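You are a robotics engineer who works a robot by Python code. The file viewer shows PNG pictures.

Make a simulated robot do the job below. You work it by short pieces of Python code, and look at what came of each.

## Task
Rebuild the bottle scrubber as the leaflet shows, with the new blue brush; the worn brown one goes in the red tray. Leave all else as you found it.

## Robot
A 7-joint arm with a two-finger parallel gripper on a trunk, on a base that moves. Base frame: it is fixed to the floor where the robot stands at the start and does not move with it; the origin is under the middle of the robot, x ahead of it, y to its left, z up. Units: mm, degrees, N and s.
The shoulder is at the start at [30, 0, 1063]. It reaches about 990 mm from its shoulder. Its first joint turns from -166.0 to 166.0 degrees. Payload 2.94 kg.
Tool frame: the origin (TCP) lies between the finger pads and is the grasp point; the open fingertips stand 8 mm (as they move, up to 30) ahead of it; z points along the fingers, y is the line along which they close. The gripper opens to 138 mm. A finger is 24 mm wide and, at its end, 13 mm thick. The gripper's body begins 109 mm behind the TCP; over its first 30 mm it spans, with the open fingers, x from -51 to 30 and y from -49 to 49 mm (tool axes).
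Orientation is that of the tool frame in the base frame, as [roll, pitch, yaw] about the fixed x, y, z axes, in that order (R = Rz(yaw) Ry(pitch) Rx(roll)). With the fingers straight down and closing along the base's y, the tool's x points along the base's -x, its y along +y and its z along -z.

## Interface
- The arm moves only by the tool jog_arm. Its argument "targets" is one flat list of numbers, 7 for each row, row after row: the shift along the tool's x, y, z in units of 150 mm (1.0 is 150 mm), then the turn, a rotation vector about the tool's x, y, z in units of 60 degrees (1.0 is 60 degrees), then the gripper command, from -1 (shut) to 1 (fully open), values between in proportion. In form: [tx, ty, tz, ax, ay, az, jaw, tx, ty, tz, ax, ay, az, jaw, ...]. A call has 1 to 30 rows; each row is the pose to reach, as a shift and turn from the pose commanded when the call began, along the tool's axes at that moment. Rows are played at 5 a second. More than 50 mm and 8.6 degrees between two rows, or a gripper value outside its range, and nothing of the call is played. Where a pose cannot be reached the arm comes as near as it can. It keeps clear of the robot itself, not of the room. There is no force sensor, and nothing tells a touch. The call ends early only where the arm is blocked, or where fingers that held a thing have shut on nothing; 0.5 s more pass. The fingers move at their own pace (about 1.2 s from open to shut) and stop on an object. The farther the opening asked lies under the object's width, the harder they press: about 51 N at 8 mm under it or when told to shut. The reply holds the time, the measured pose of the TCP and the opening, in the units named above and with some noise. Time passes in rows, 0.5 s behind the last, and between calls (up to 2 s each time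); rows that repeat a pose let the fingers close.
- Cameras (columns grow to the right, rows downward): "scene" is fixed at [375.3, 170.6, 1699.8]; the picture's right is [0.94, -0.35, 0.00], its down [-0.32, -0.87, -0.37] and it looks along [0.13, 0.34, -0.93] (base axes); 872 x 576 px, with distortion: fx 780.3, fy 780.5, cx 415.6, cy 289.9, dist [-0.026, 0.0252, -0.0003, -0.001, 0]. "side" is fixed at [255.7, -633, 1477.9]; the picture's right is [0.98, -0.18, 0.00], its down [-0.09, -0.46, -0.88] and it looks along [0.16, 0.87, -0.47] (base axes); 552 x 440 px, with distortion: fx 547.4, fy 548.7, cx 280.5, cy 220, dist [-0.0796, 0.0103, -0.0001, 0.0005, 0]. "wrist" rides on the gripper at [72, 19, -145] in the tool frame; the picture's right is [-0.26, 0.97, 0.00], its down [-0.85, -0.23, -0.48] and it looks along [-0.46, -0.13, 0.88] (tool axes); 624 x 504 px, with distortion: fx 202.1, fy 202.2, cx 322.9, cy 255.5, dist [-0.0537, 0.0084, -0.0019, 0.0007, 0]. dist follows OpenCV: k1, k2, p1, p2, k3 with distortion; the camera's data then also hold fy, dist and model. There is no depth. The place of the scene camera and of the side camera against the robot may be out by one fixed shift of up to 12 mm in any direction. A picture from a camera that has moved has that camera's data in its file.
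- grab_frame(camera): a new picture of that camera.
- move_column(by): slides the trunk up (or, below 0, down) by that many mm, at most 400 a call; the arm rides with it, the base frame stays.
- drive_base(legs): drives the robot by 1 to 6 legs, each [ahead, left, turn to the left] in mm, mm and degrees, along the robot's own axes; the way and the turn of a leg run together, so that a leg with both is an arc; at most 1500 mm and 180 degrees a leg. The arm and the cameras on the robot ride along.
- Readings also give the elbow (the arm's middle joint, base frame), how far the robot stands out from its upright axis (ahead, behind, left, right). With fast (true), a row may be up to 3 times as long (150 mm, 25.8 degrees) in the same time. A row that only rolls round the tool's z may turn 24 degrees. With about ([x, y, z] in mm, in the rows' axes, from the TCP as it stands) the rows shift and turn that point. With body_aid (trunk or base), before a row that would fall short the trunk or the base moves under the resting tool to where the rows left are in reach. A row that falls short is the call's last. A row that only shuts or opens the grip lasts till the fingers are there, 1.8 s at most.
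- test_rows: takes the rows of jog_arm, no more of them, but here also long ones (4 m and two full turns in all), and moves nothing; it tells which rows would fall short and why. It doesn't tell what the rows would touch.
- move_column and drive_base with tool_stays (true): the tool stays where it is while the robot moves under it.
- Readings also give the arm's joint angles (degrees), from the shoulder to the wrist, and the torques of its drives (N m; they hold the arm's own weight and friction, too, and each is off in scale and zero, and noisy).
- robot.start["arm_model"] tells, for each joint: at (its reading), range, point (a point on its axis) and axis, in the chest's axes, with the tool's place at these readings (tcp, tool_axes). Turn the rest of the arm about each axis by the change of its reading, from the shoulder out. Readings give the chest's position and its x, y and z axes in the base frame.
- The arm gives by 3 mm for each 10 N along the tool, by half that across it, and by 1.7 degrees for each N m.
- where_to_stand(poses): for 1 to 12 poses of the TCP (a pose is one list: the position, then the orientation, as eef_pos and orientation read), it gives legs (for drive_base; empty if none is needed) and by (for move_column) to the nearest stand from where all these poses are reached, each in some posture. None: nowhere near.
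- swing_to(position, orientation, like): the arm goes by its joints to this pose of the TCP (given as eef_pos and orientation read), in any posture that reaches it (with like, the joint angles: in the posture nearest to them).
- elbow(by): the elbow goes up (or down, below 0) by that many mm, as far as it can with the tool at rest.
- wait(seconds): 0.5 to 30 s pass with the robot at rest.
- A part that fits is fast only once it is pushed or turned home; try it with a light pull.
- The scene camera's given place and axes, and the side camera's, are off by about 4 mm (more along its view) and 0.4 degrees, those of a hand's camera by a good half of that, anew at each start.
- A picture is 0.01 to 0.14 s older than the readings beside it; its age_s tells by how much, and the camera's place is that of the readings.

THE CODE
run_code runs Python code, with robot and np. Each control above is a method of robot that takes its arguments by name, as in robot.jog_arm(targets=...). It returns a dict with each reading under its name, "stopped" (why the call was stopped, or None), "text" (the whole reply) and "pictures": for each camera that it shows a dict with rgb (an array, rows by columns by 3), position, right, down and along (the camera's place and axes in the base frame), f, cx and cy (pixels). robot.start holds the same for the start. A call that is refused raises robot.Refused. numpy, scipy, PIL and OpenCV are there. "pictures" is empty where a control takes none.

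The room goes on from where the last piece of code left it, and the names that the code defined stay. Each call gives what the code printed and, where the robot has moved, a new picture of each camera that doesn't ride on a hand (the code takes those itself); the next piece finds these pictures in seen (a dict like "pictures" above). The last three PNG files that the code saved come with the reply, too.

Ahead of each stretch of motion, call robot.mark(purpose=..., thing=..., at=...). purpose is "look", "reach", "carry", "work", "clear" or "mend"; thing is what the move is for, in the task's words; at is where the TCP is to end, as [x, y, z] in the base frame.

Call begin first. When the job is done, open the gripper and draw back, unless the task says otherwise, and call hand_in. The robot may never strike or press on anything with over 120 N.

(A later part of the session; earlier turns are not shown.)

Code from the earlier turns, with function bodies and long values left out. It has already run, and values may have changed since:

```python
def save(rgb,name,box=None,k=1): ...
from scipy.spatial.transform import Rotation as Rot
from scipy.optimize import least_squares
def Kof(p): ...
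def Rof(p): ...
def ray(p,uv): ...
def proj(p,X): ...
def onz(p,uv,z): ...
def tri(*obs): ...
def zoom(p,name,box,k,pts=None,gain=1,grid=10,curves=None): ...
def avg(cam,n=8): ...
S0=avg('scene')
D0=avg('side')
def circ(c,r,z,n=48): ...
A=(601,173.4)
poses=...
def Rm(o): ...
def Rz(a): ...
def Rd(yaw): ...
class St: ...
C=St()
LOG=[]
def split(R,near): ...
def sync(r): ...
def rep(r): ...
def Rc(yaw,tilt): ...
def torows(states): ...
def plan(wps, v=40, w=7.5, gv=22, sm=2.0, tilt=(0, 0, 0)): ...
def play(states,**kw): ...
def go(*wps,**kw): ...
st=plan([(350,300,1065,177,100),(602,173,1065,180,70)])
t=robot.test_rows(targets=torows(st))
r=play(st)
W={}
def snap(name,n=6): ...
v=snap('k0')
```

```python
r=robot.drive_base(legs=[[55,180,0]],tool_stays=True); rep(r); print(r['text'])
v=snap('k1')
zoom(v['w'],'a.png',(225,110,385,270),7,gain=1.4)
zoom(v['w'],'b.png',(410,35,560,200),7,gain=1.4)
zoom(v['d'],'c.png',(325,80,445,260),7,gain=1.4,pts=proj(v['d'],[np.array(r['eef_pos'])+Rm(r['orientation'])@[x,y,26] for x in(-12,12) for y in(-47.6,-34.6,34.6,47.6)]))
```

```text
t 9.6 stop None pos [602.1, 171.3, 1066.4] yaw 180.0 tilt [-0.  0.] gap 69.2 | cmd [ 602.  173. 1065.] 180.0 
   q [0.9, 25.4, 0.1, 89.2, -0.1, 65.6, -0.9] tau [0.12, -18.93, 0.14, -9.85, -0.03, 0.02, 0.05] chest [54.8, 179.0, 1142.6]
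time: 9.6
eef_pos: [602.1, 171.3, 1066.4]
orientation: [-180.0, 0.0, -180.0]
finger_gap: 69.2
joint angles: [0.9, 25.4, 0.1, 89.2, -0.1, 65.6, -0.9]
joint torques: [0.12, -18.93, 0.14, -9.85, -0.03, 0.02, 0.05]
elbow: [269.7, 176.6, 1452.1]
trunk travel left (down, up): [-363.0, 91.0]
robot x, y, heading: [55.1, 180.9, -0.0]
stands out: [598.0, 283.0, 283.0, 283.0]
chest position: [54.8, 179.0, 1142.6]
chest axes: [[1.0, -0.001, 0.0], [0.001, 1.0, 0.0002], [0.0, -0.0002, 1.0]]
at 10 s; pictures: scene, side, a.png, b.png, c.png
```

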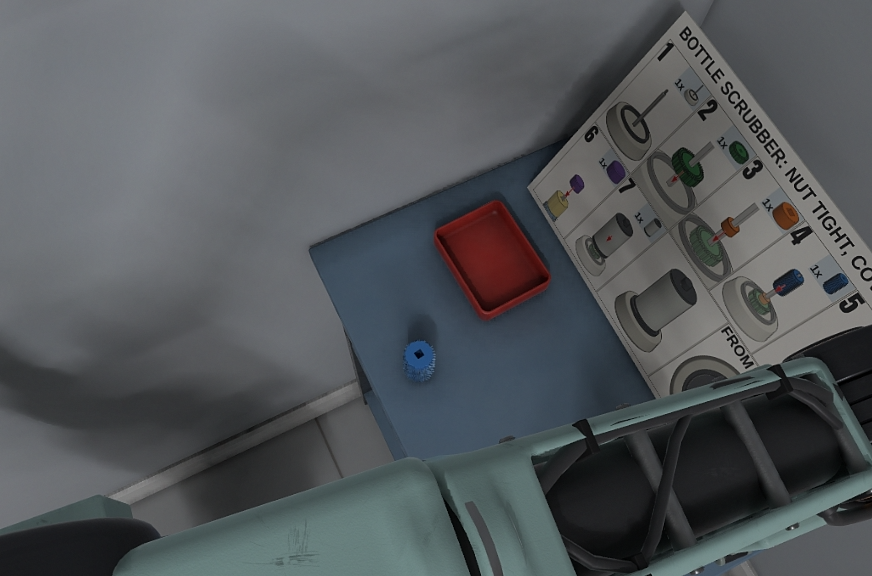

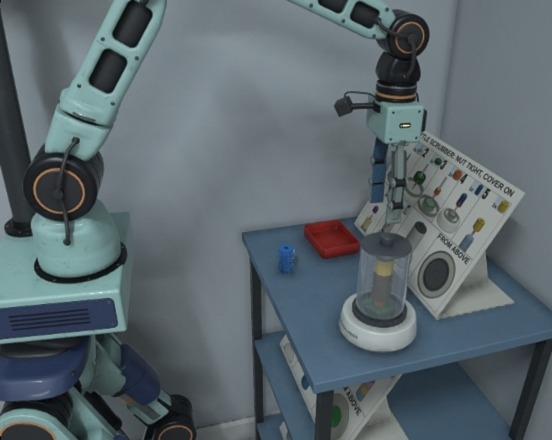

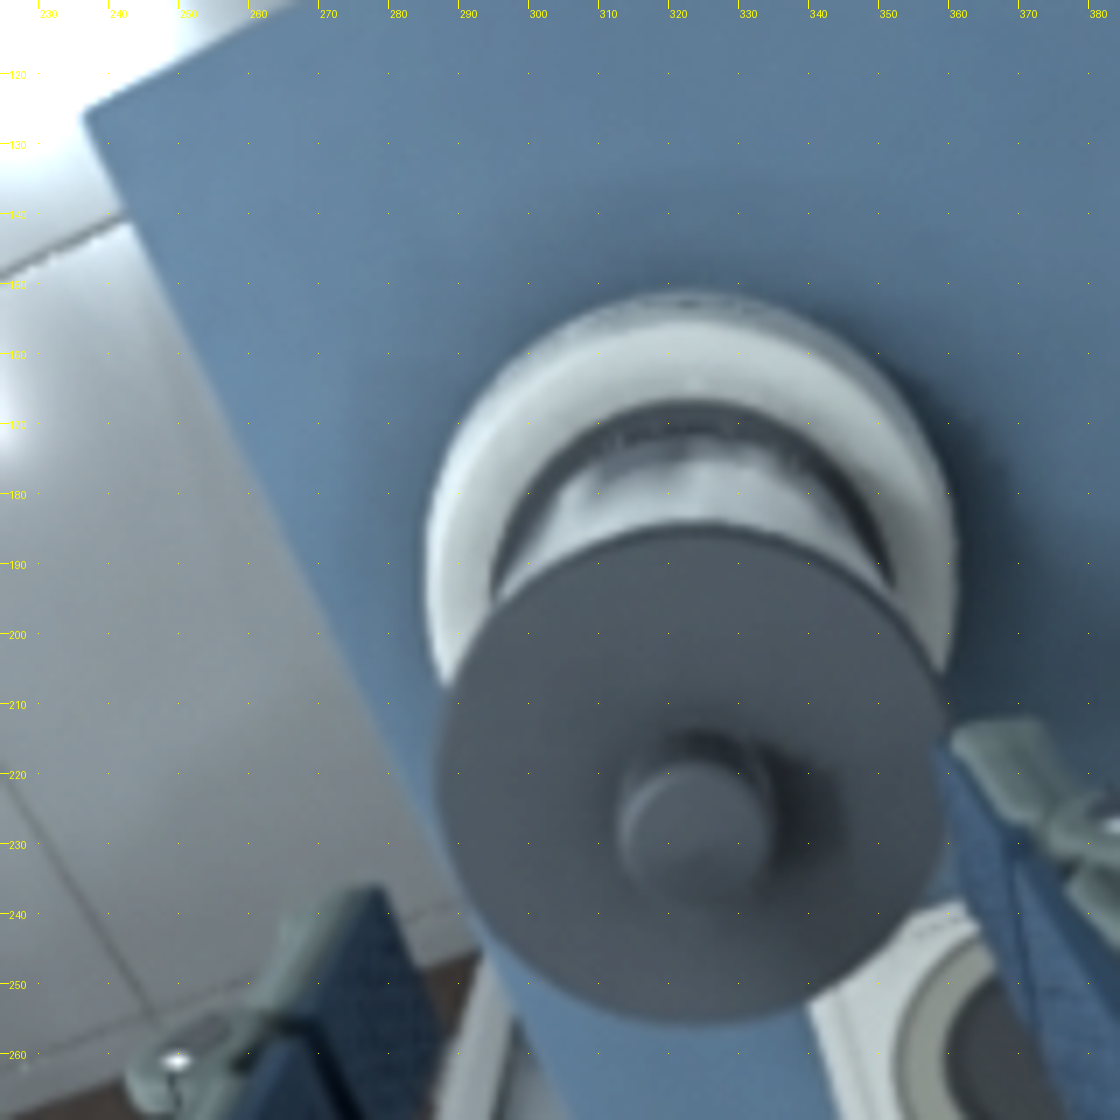

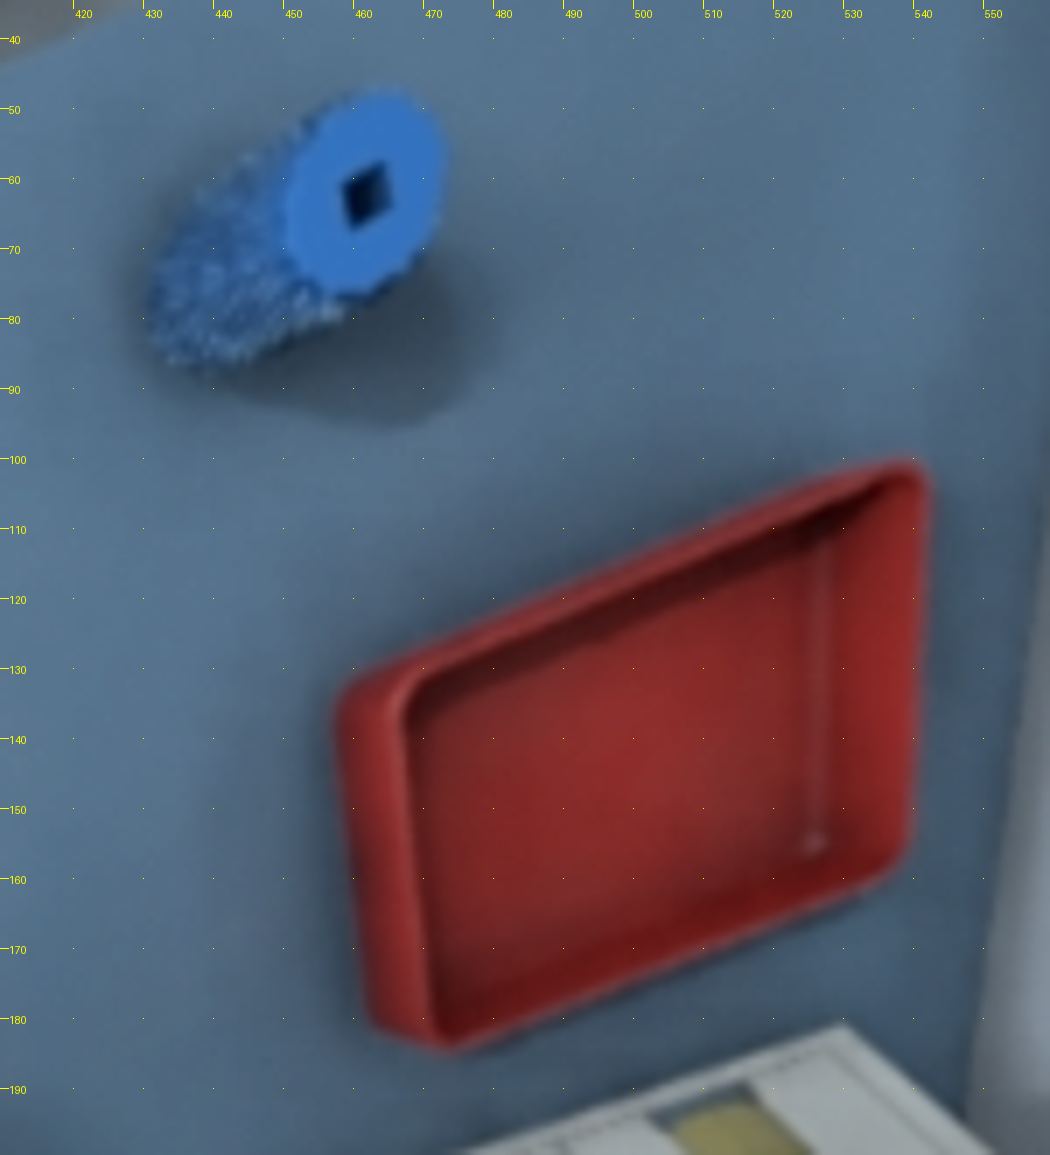

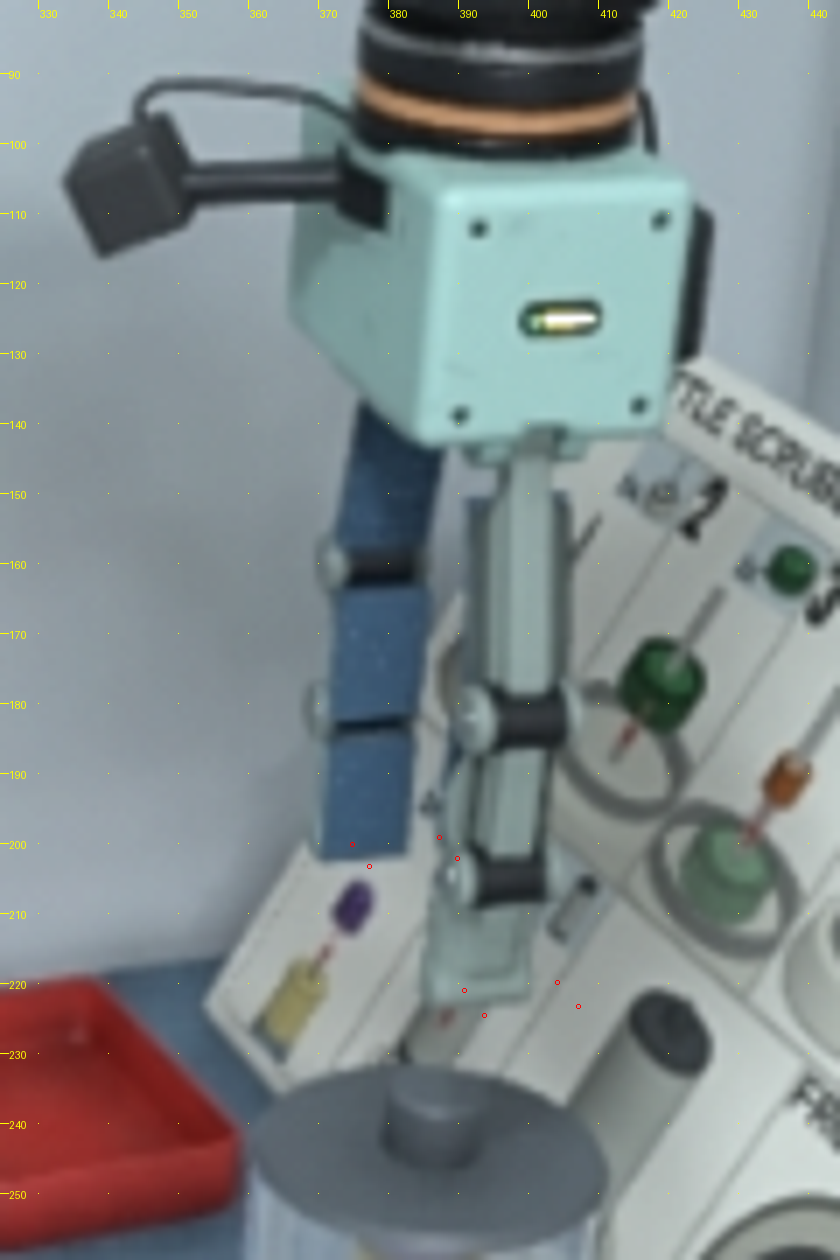

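```python
sync(r)
def adj(p,dp,dr):
    q=dict(p);R=Rot.from_rotvec(dr,degrees=True).as_matrix()
    q['position']=p['position']+dp
    for k in('right','down','along'): q[k]=R@p[k]
    return q
def wadj(v,x):
    R=Rm(v['r']['orientation']); return adj(v['w'],R@x[:3],R@x[3:6])
LM={'knob':dict(s=(659.5,496.5),d=(386.8,235.5),k1=(323.7,228.7)),
'lid':dict(s=(654.3,500.3),d=(385.6,244.3),k1=(323.5,220.9)),
'blue':dict(s=(418.5,353.4),d=(285.7,247.3),k1=(462,62.3)),
'cornerR':dict(d=(315,385.5),k1=(236,125.7)),
'BL':dict(s=(526.5,187),d=(353.5,223),k1=(530,180.6)),
'BR':dict(s=(704,476.8),d=(437.5,319)),
'TL':dict(s=(685,11),d=(415,124.5)),
'tray0':dict(s=(435,232),d=(304.3,225),k1=(540.5,101.5)),
'tray3':dict(s=(484,313.5),d=(324.5,249),k1=(467,132.5)),
'tray2':dict(s=(549,278),d=(358,241.5),k1=(471.5,184)),
'tray1':dict(s=(497,200),d=(337,219.5),k1=(537.5,158))}
names=list(LM); v=W['k1']
def cams(x): return dict(s=adj(S0,x[0:3]+x[3:6],x[6:9]),d=adj(D0,x[0:3]+x[9:12],x[12:15]),k1=wadj(W['k1'],x[15:21]))
def tool(v,t): return np.array(v['r']['eef_pos'])+np.array(t)@Rm(v['r']['orientation']).T
def res(x):
    c=cams(x);o=[x[0:3]/7,x[3:6]/3,x[6:9]/.3,x[9:12]/3,x[12:15]/.3,x[15:18]/1.5,x[18:21]/.18,[(x[21]-26)/2,(x[22]-11.3)/.7]]
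    for i,n in enumerate(names):
        for k,uv in LM[n].items(): o.append((proj(c[k],x[23+3*i:26+3*i])-uv)/(1 if n[:2] in('tr','TL','BR','co') else .5))
    zt,hw=x[21:23];v=W['k1']
    o.append((proj(c['d'],tool(v,[[hw,34.6,zt],[-hw,34.6,zt]]))-[(370.5,202.6),(382.7,201.9)]).ravel()/.5)
    o.append((proj(c['k1'],tool(v,[[hw,-34.6,zt],[hw,34.6,zt]]))-[(279,236.3),(358,215.5)]).ravel()/.7)
    return np.concatenate(o)
x0=np.r_[np.zeros(21),26,11.3,np.concatenate([tri(*[(cams(np.zeros(21))[k],uv) for k,uv in LM[n].items()])[0] for n in names])]
f=least_squares(res,x0);x=f.x;sd=np.sqrt(np.diag(np.linalg.inv(f.jac.T@f.jac)))
print(f.cost,x[:21].reshape(-1,3),x[21:23])
for i,n in enumerate(names): print(n,x[23+3*i:26+3*i],sd[23+3*i:26+3*i])
XB=x.copy()
print(f.fun[-8:])
```

```text
20.30880584202107 [[ 5.96 -1.27 -0.51]
 [-1.12  0.27 -1.15]
 [ 0.04 -0.1  -0.15]
 [ 2.22 -0.51  1.05]
 [ 0.14  0.07 -0.29]
 [-2.26  1.37  1.78]
 [-0.09 -0.09 -0.03]] [22.79 11.4 ]
knob [612.73 171.37 992.48] [0.77 0.62 1.93]
lid [611.77 170.7  974.08] [0.78 0.64 1.99]
blue [475.79 412.47 841.83] [1.1  2.22 3.3 ]
cornerR [454.43  46.52 777.8 ] [1.66 1.86 3.39]
BL [696.57 593.3  787.4 ] [2.2  4.6  4.86]
BR [741.61 173.84 780.52] [2.27 1.62 4.23]
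TL [ 848.27  608.07 1046.13] [4.28 5.47 4.62]
tray0 [554.38 562.95 811.89] [1.53 4.37 4.85]
tray3 [571.92 441.12 810.48] [1.49 3.09 4.75]
tray2 [663.89 455.26 811.4 ] [2.08 3.38 5.02]
tray1 [646.3  578.64 809.57] [2.1  4.78 5.27]
[ 0.91  0.04  0.38 -0.66  2.11 -1.16 -1.61  0.44]
at 10 s; pictures: none, as the robot has not moved
```

```python
def Dc(p): return adj(p,XB[0:3]+XB[9:12],XB[12:15])
def Sc(p): return adj(p,XB[0:3]+XB[3:6],XB[6:9])
WX=XB[15:21].copy()
robot.mark(purpose='reach',thing='cover',at=[612,171,1008])
go((612,171,1035,180,52),(612,171,1008,180,46),v=18)
v=snap('k2'); w=wadj(v,WX); d=Dc(v['d'])
A=(612,171)
zoom(w,'a.png',(240,160,410,320),6,gain=1.5,curves=[proj(w,circ(A,r,z)) for r,z in[(13,992),(45,974)]],pts=proj(w,tool(v,[[x,y,28] for x in(-11.4,11.4) for y in(-23,23)])))
zoom(d,'b.png',(345,180,425,270),10,gain=1.4,pts=proj(d,tool(v,[[x,y,28] for x in(-11.4,11.4) for y in(-36,23)])))
```

```text
t 11.1 stop None pos [612.3, 171.2, 1008.4] yaw 180.2 tilt [-0.   0.3] gap 45.9 | cmd [ 612.  171. 1008.] 180.0 
   q [0.9, 30.5, 0.1, 91.2, -0.1, 58.6, -0.9] tau [-0.26, -20.32, 0.06, -9.01, -0.06, -0.08, 0.1] chest [54.9, 179.2, 1142.6]
at 11 s; pictures: scene, side, a.png, b.png
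```

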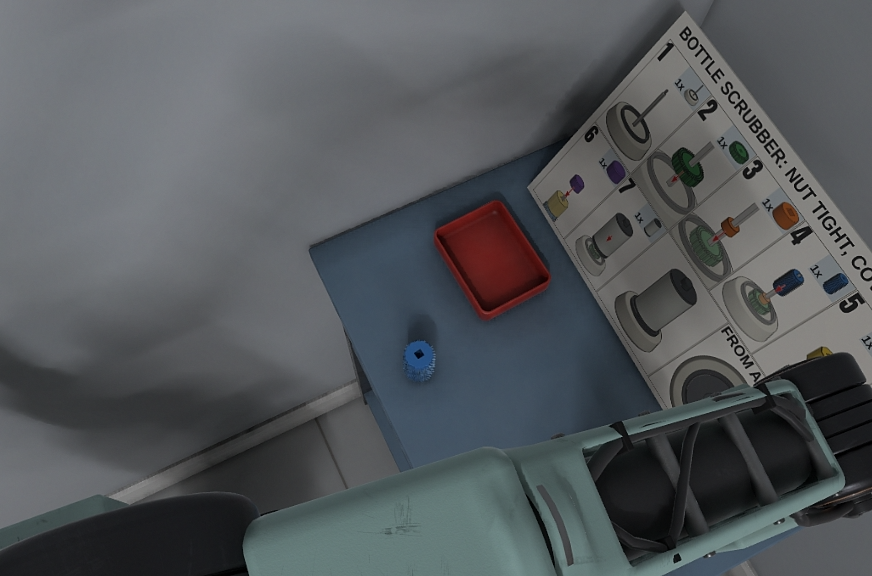

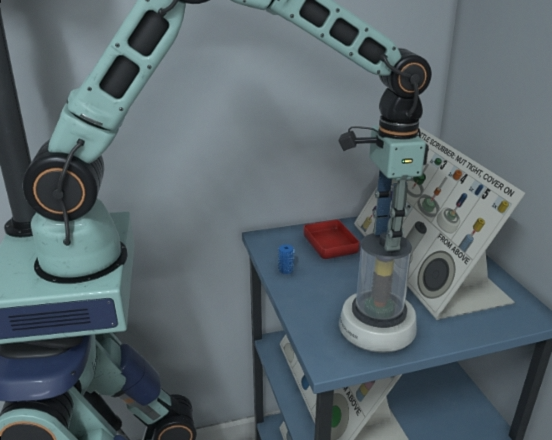

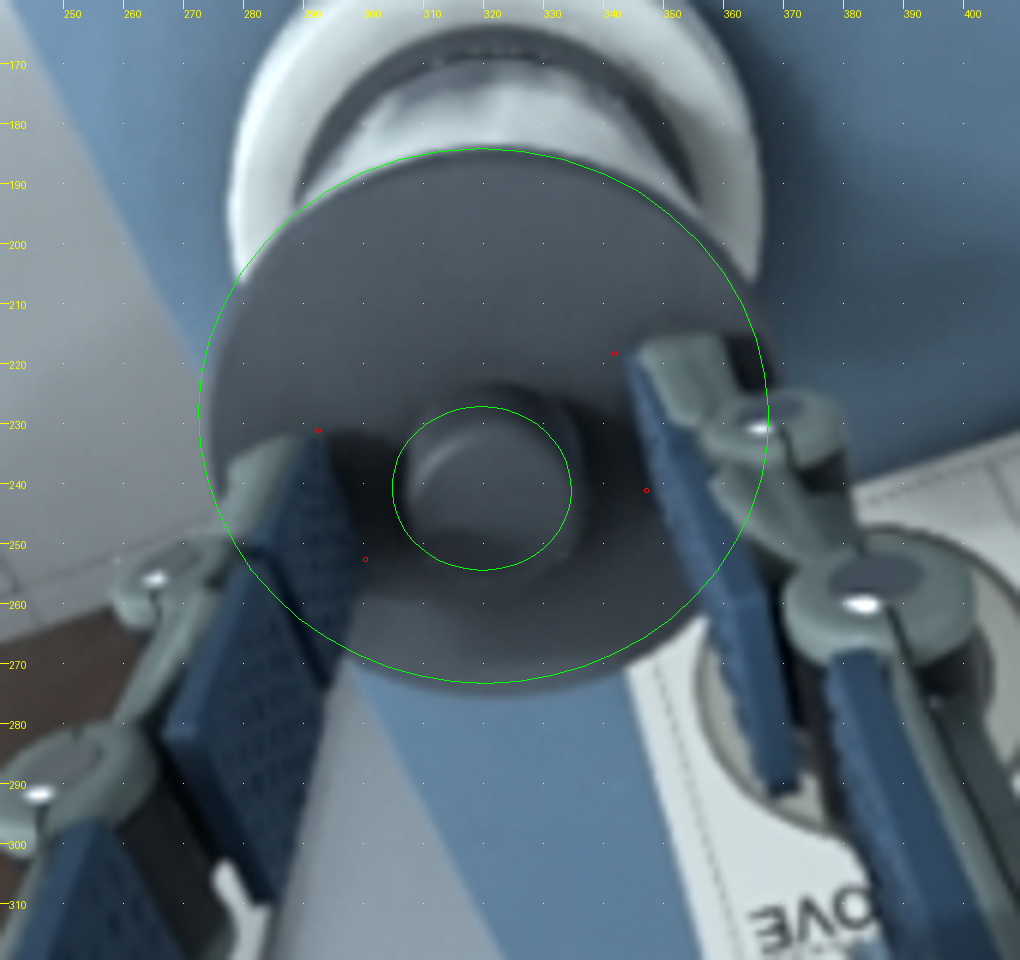

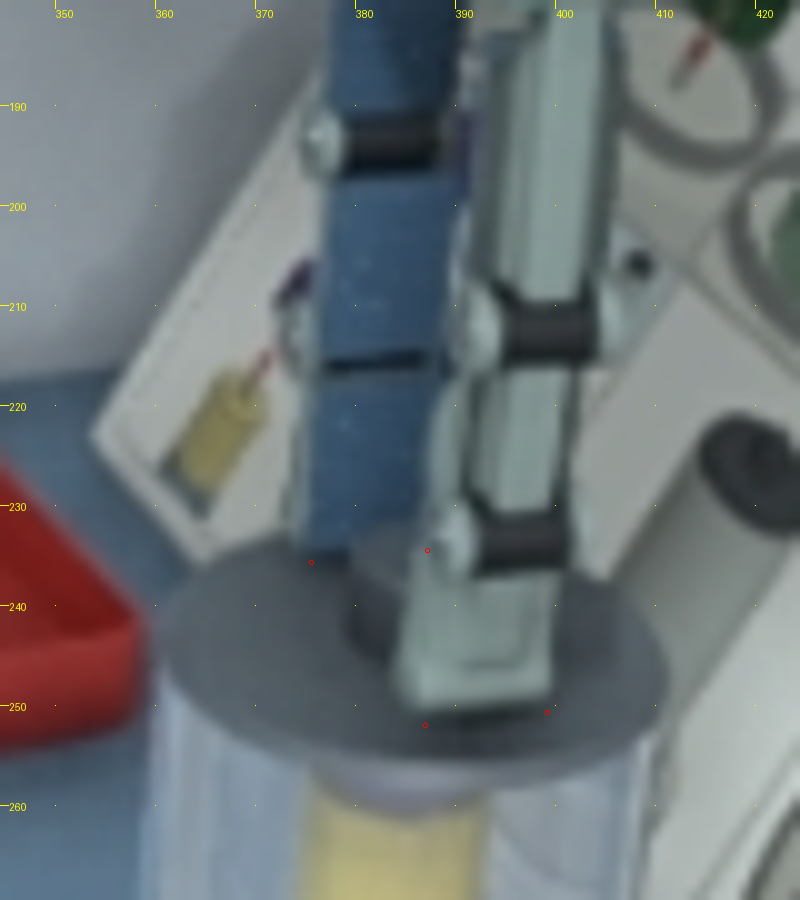

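```python
def grip(g,n=1):
    s=np.r_[C.p,C.yaw,g,C.tilt]; return play(np.array([s]*n))
go((613,171.7,1005,180,36,3),(613,171.7,1005,180,14),gv=10,sm=1)
v=snap('k3')
print(C.last['finger_gap'])
if 21<C.last['finger_gap']<29:
    robot.mark(purpose='carry',thing='cover',at=[625,340,965])
    go((613,171.7,1035,180,14),v=8)
    v2=snap('k4')
    zoom(v2['w'],'b.png',(240,140,410,320),6,gain=1.5)
    zoom(v2['d'],'c.png',(325,190,435,360),6,gain=1.3)
zoom(v['w'],'a.png',(240,140,410,320),6,gain=1.5)
```

```text
t 12.8 stop None pos [612.0, 172.6, 1005.4] yaw 180.2 tilt [-0.   0.3] gap 25.8 | cmd [ 613.   171.7 1005. ] 180.0 
   q [0.8, 30.9, 0.1, 91.1, -0.1, 58.3, -0.8] tau [0.05, -20.68, 0.13, -9.21, -0.06, 0.01, 0.09] chest [54.9, 179.2, 1142.6]
25.8
t 14.5 stop None pos [613.4, 172.7, 1036.1] yaw 180.2 tilt [-0.1  0.3] gap 25.8 | cmd [ 613.   171.7 1035. ] 180.0 
   q [0.8, 29.0, 0.1, 88.9, -0.1, 62.5, -0.8] tau [-0.26, -21.54, 0.14, -9.83, -0.09, -0.03, 0.09] chest [54.9, 179.2, 1142.6]
at 14 s; pictures: scene, side, b.png, c.png, a.png
```

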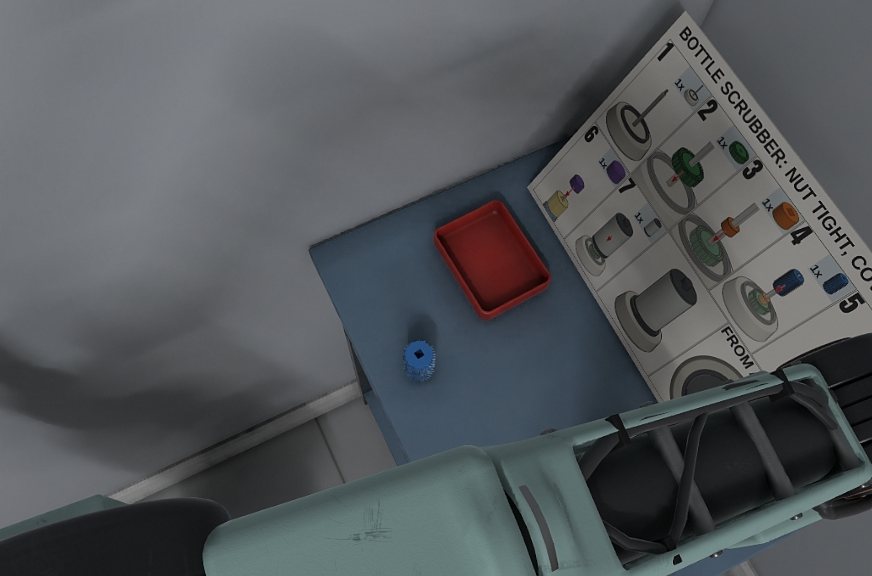

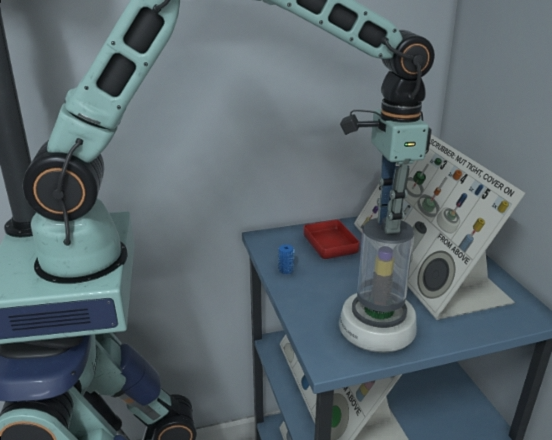

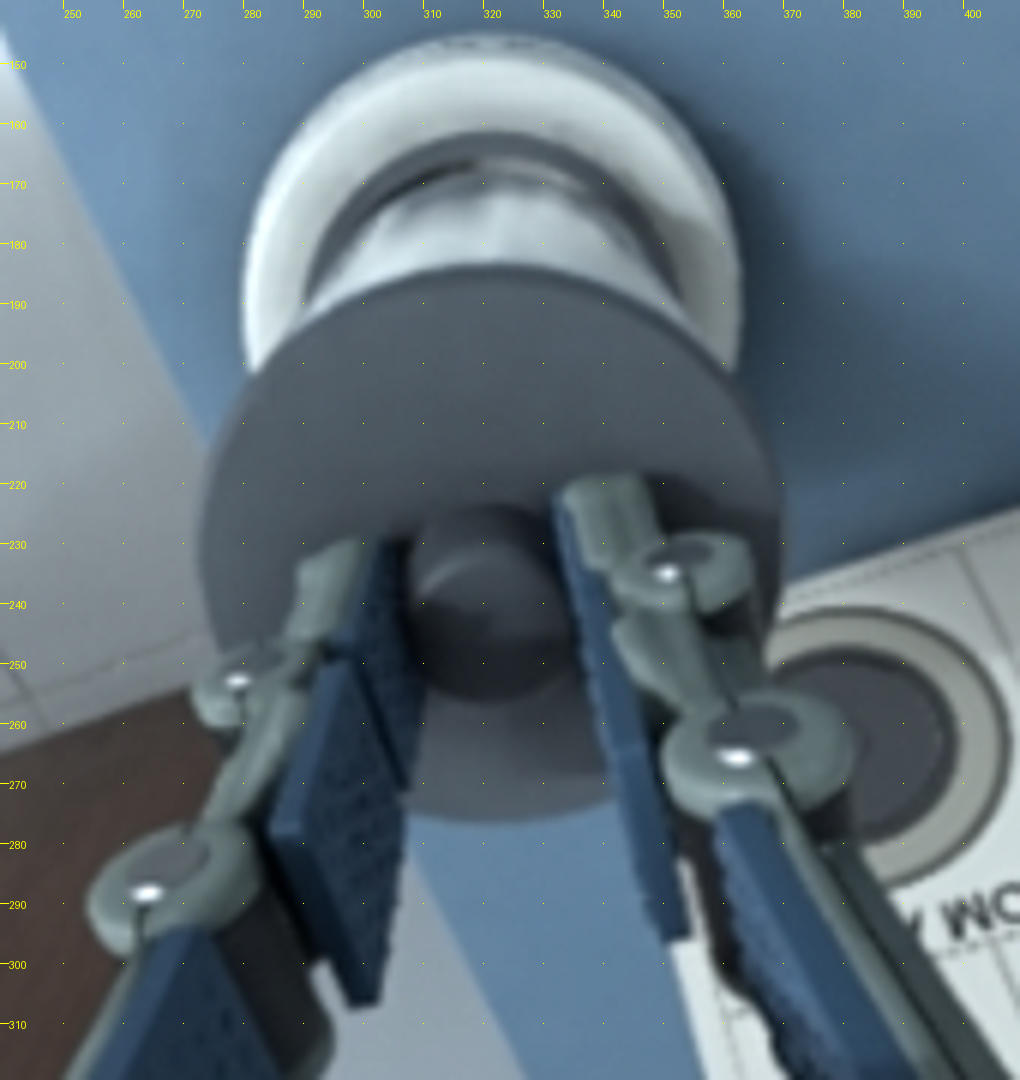

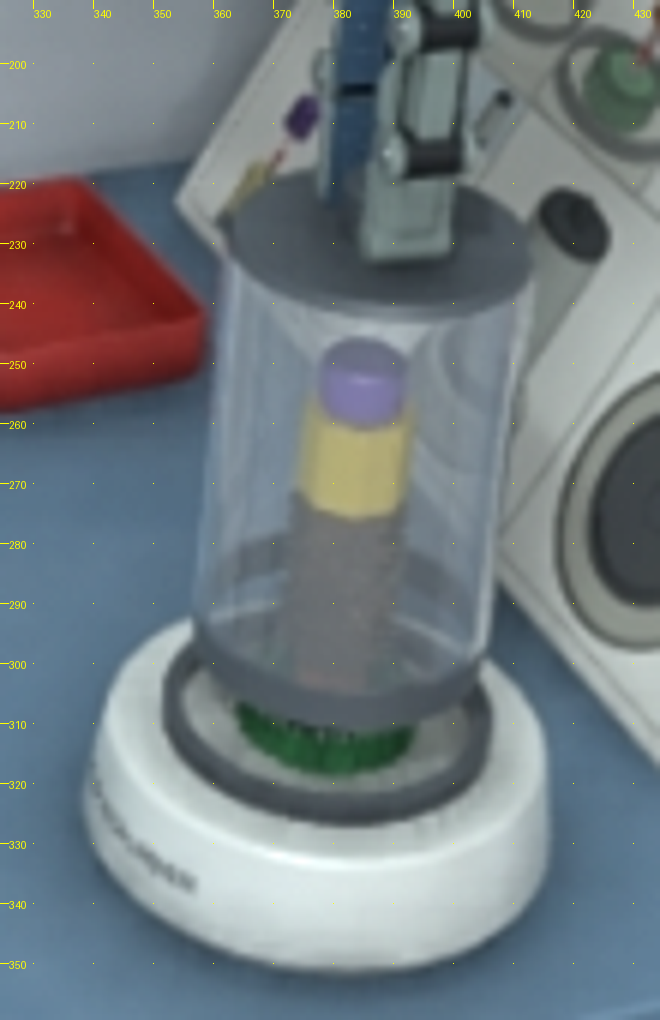

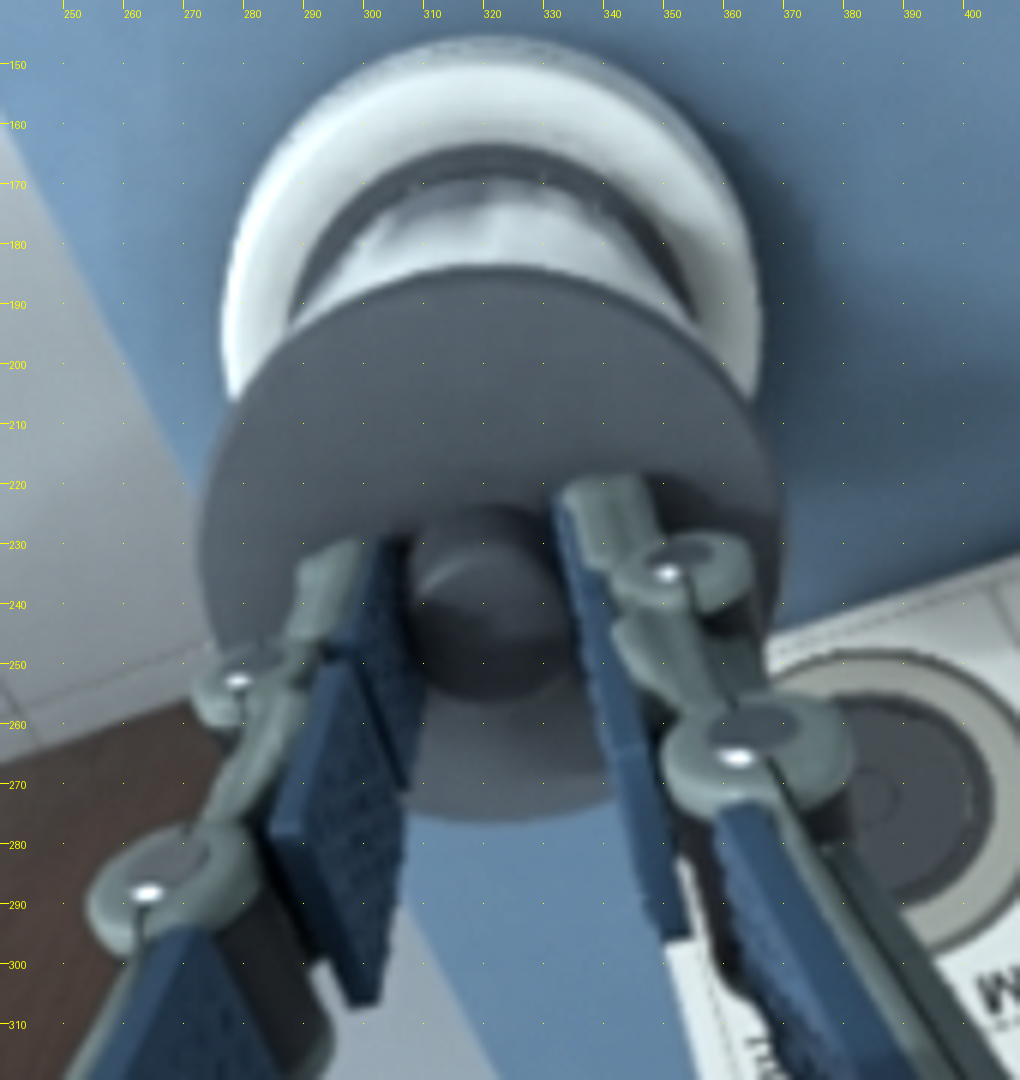

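```python
from scipy.optimize import brentq
A=(613,172)
d=Dc(W['k4']['d'])
def zfront(p,A,r,vv,back=False):
    return brentq(lambda z:(proj(p,circ(A,r,z,180))[:,1].min() if back else proj(p,circ(A,r,z,180))[:,1].max())-vv,700,1300)
for n,r_,vv,b in[('cover bottom',45,310.7,0),('lid back',45,217.6,1),('nut top',12,245.7,1),('nut bot',13,261,0),('yel bot',17,276,0),('ring bot',53,327.2,0),('base bot',77,351,0),('green bot',30,318.5,0),('brown bot',15,301.5,0)]:
    print(n,round(zfront(d,A,r_,vv,b),1))
print('blue bottom',zfront(d,(475.8,412.5),15,273.3))
print(robot.test_rows(targets=torows(plan([(613,171.7,1170,180,14),(625,335,1170,180,14),(625,335,985,180,14)])))['text'])
```

```text
cover bottom 857.7
lid back 1004.7
nut top 963.5
nut bot 945.9
yel bot 915.9
ring bot 825.4
base bot 788.6
green bot 827.8
brown bot 856.6
blue bottom 782.033568100945
every row is in reach
at 14 s; pictures: scene, side
```

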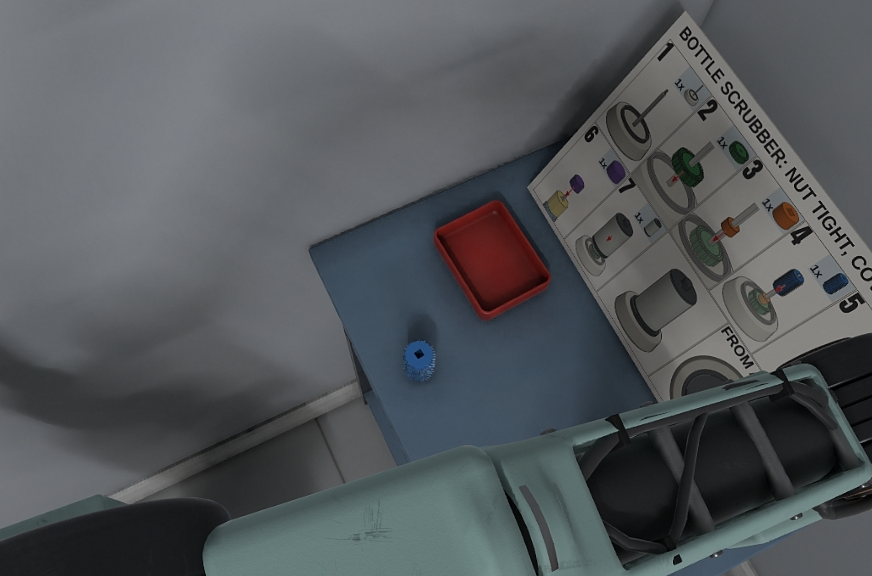

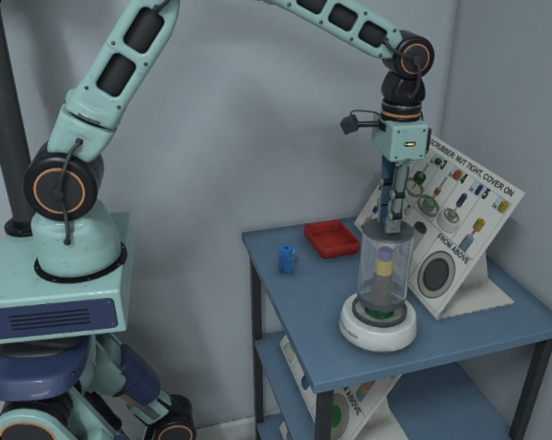

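```python
robot.mark(purpose='carry',thing='cover',at=[605,335,959])
go((613,172,1168,180,14,30),(607,300,1168,180,14),(605,335,1090,180,14),(605,335,975,180,14),(605,335,959,180,14,5))
v=snap('c1')
zoom(v['d'],'a.png',(300,190,435,360),6,gain=1.3)
zoom(v['w'],'b.png',(100,60,450,330),3,gain=1.5,grid=20)
```

```text
t 18.2 stop None pos [604.7, 335.0, 960.5] yaw 180.1 tilt [0.1 0.2] gap 25.8 | cmd [605. 335. 959.] 180.0 
   q [-14.2, 36.4, 3.4, 89.9, -2.3, 53.9, 18.2] tau [0.06, -20.23, 0.6, -8.45, -0.01, -0.02, 0.02] chest [54.8, 179.2, 1142.6]
at 18 s; pictures: scene, side, a.png, b.png
```

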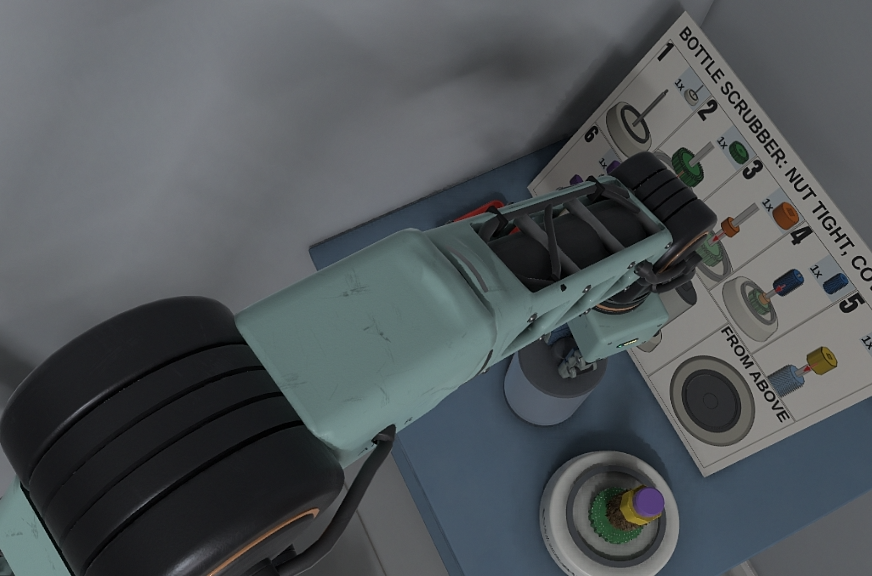

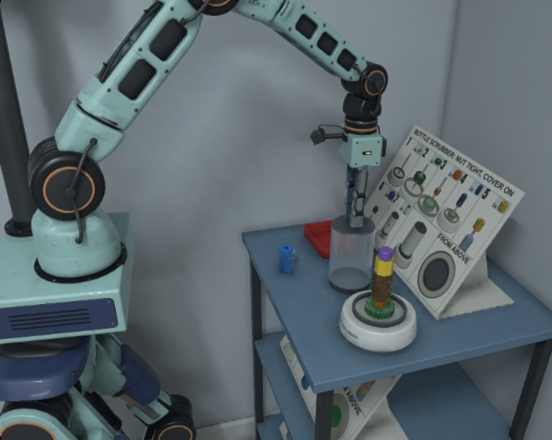

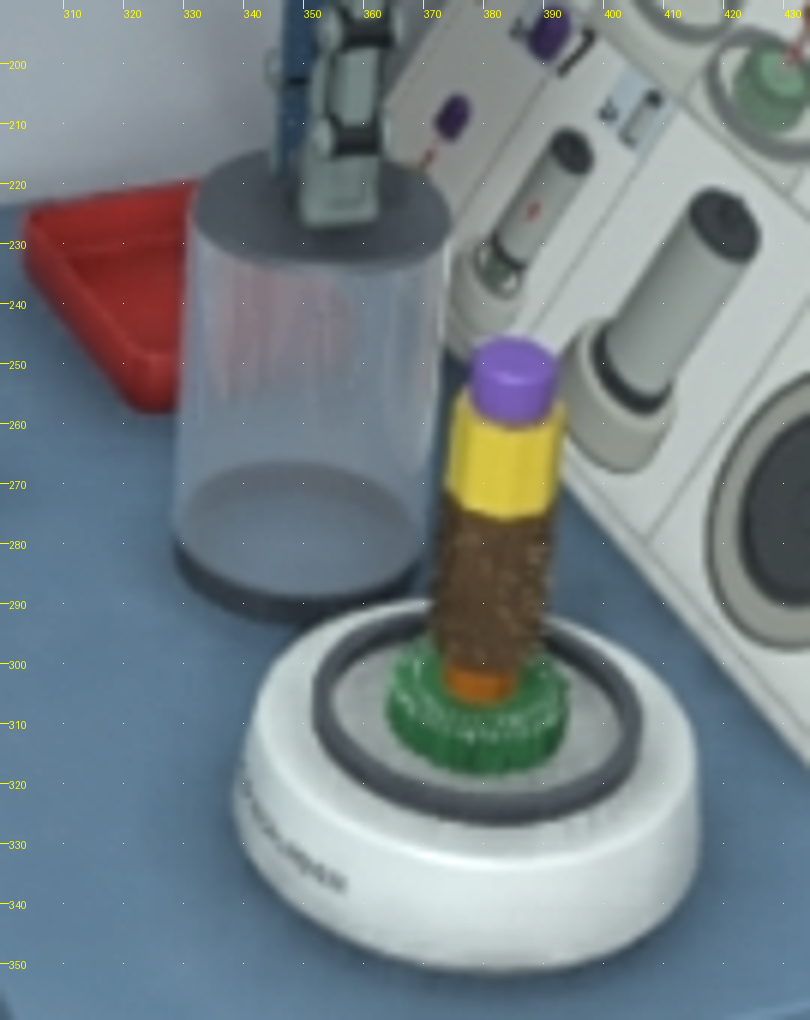

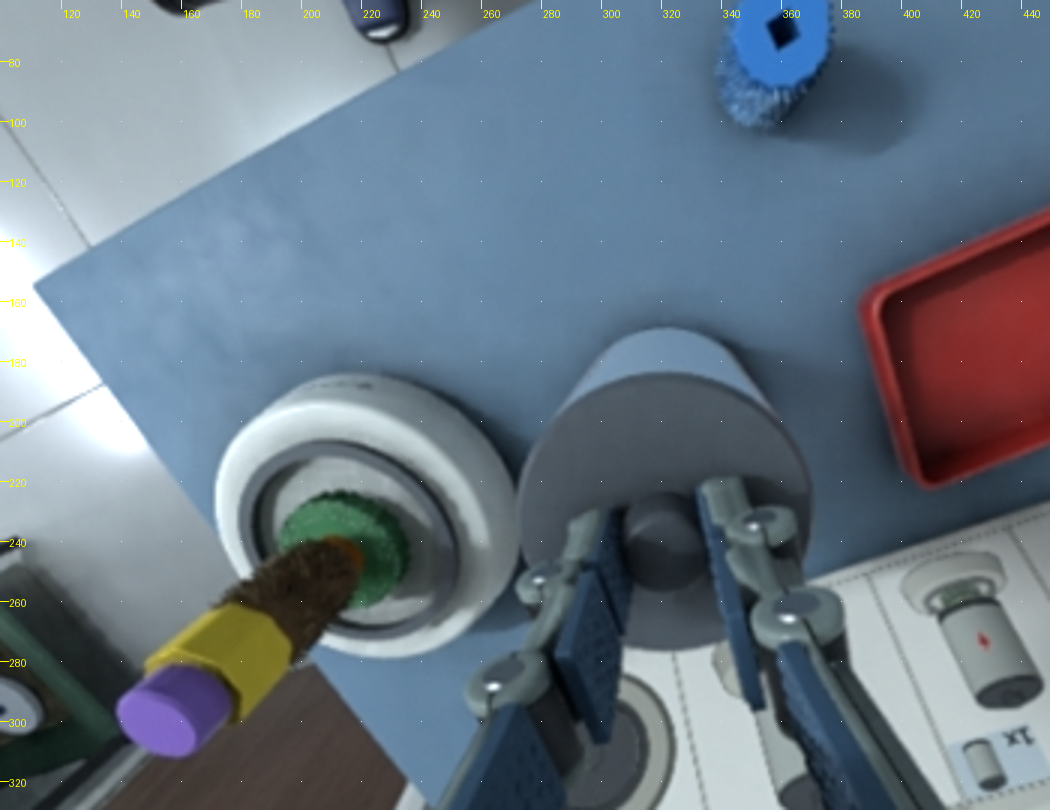

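```python
v=W['c1'];w=wadj(v,WX);s_=Sc(v['s'])
zoom(w,'a.png',(130,215,245,320),9,gain=1.4,curves=[proj(w,circ(A,13,963.5))])
zoom(s_,'b.png',(580,475,675,555),11,gain=1.7,curves=[proj(s_,circ(A,13,963.5))])
zoom(w,'c.png',(325,40,395,110),12,gain=1.4,curves=[proj(w,circ((475.8,412.5),15,842))])
```

```text
at 18 s; pictures: a.png, b.png, c.png
```

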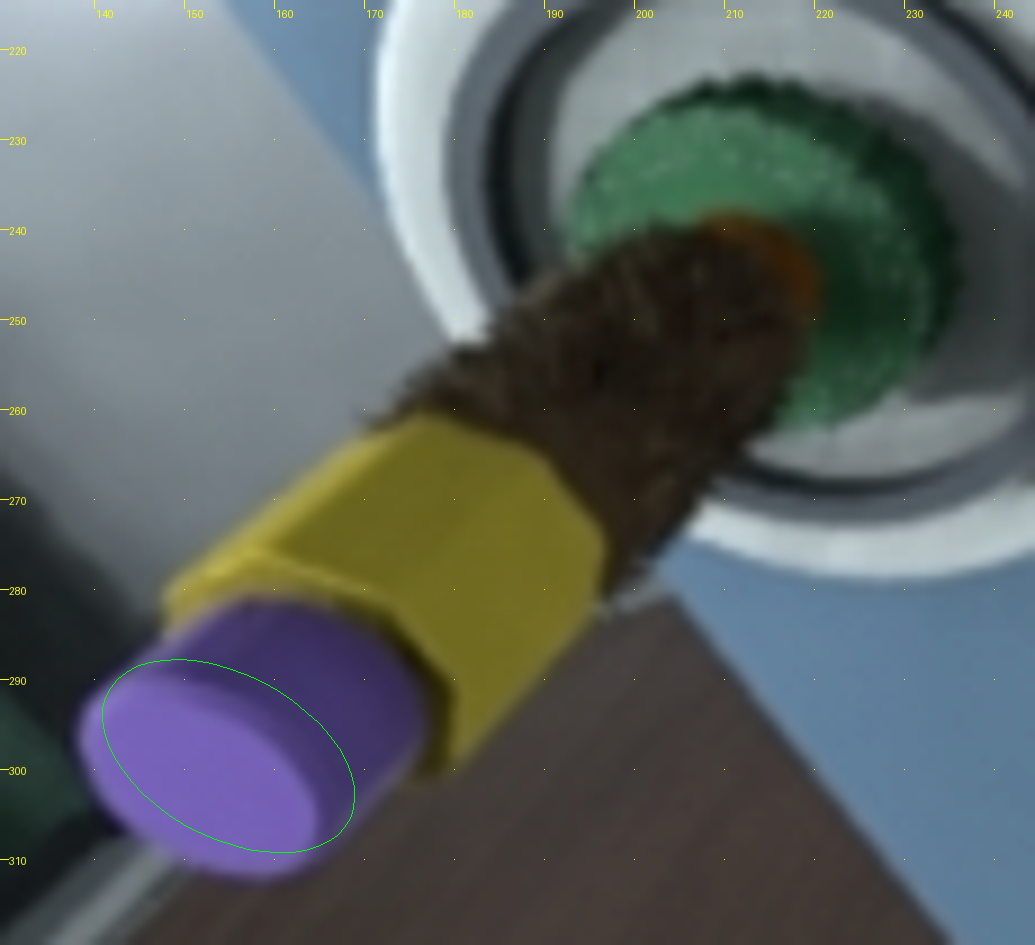

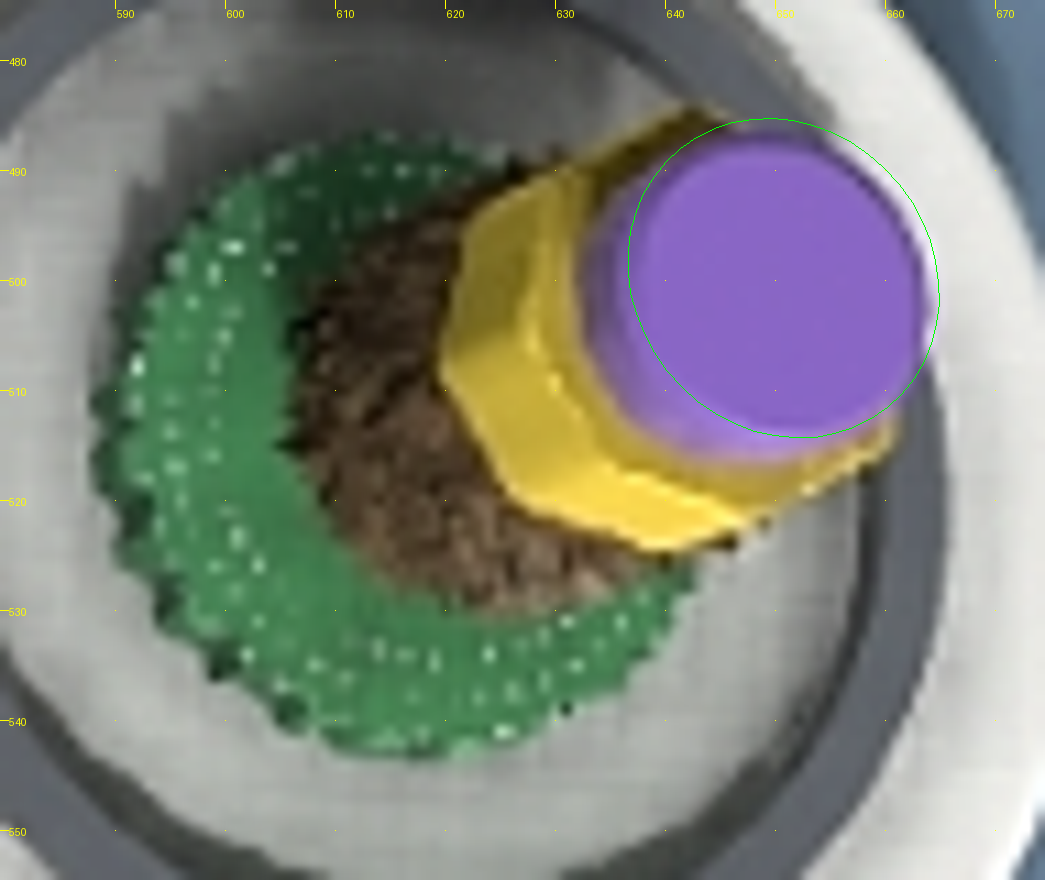

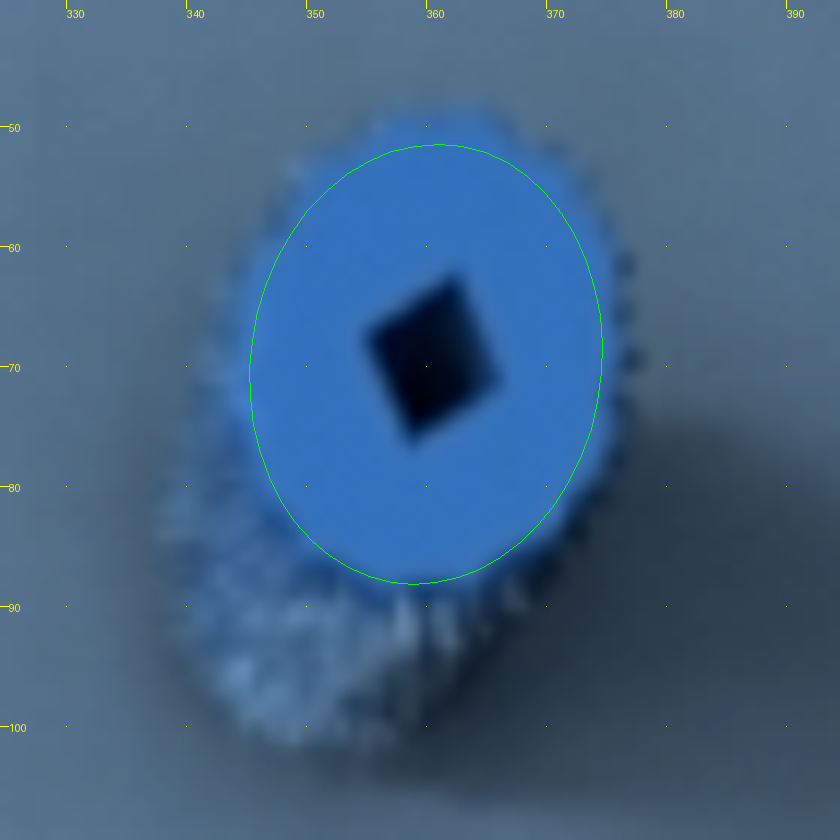

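```python
def polyang(P,n):
    P=np.array(P)[:,:2];e=np.diff(P,axis=0);a=np.arctan2(e[:,1],e[:,0])
    return np.degrees(np.angle(np.exp(1j*n*a).mean()))/n,np.linalg.norm(e,axis=1)
print('oct w',polyang([onz(w,q,917) for q in[(177.5,260.5),(189.5,265),(197,274.5)]],8))
print('oct s',polyang([onz(s_,q,917) for q in[(622,494),(619.5,507.5),(626,520),(639.5,524.7)]],8))
b=[(362.7,61.8),(366.6,71.3),(358.6,76.8),(354.3,67.3)];print('bore w',polyang([onz(w,q,842) for q in b+b[:1]],4))
b=[(419.8,348.2),(423.8,354.5),(417.6,358.7),(413.3,352.8)];print('bore s',polyang([onz(s_,q,842) for q in b+b[:1]],4))
print('nut',tri((w,(151.8,300.8)),(s_,(650.8,500.5)),(Dc(D0),(385.3,248.8))))
print('blue',tri((w,(360.5,69.3)),(s_,(418.6,353.5)),(Dc(D0),(285.7,247.3)),(wadj(W['k1'],WX),(462,62.3))))
COV=(605,335,959.7)
robot.mark(purpose='clear',thing='cover',at=[605,335,1020])
grip(48)
robot.mark(purpose='reach',thing='nut',at=[613,172,1008])
st=plan([(605,335,990,175,48,15),(606,320,1030,150,48),(613,172,1030,45,48),(613,172,1008,20,48)],w=8.2)
print(len(st),robot.test_rows(targets=torows(st))['text'])
play(st)
v=snap('n0');w=wadj(v,WX);d=Dc(v['d'])
zoom(w,'a.png',(265,160,385,280),9,gain=1.4,curves=[proj(w,circ(A,13,965)),proj(w,circ(A,53,832))])
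zoom(d,'b.png',(345,200,425,290),10,gain=1.3)
```

```text
oct w (np.float64(5.17718341197089), array([13.31, 13.49]))
oct s (np.float64(5.764536357293104), array([13.34, 12.88, 13.43]))
bore w (np.float64(15.623172125064839), array([8.92, 9.13, 9.2 , 9.35]))
bore s (np.float64(13.985920848298933), array([8.8 , 8.67, 8.56, 9.26]))
nut (array([612.42, 170.82, 965.42]), [array([ 0.4, -0.8]), array([0.5, 0.4]), array([ 0.1, -0.3])])
blue (array([475.58, 412.54, 842.26]), [array([-0.5,  0.7]), array([-0.2, -0.1]), array([0. , 0.1]), array([ 0.4, -0.4])])
t 19.0 stop None pos [604.2, 334.1, 959.5] yaw 180.1 tilt [0.1 0.2] gap 48.5 | cmd [605. 335. 959.] 180.0 
   q [-14.3, 36.4, 3.4, 90.1, -2.3, 53.7, 18.3] tau [-0.02, -22.31, 0.32, -8.67, -0.08, -0.01, 0.07] chest [54.9, 179.2, 1142.6]
23 every row is in reach
t 24.1 stop None pos [612.9, 173.1, 1009.0] yaw 20.2 tilt [0.06 0.13] gap 48.5 | cmd [ 613.  172. 1008.] 20.0 
   q [-22.3, 34.1, -32.5, 91.2, 20.2, 60.8, 144.0] tau [0.5, -19.26, -1.67, -9.47, -0.05, 0.0, 0.04] chest [54.8, 179.2, 1142.6]
at 24 s; pictures: scene, side, a.png, b.png
```

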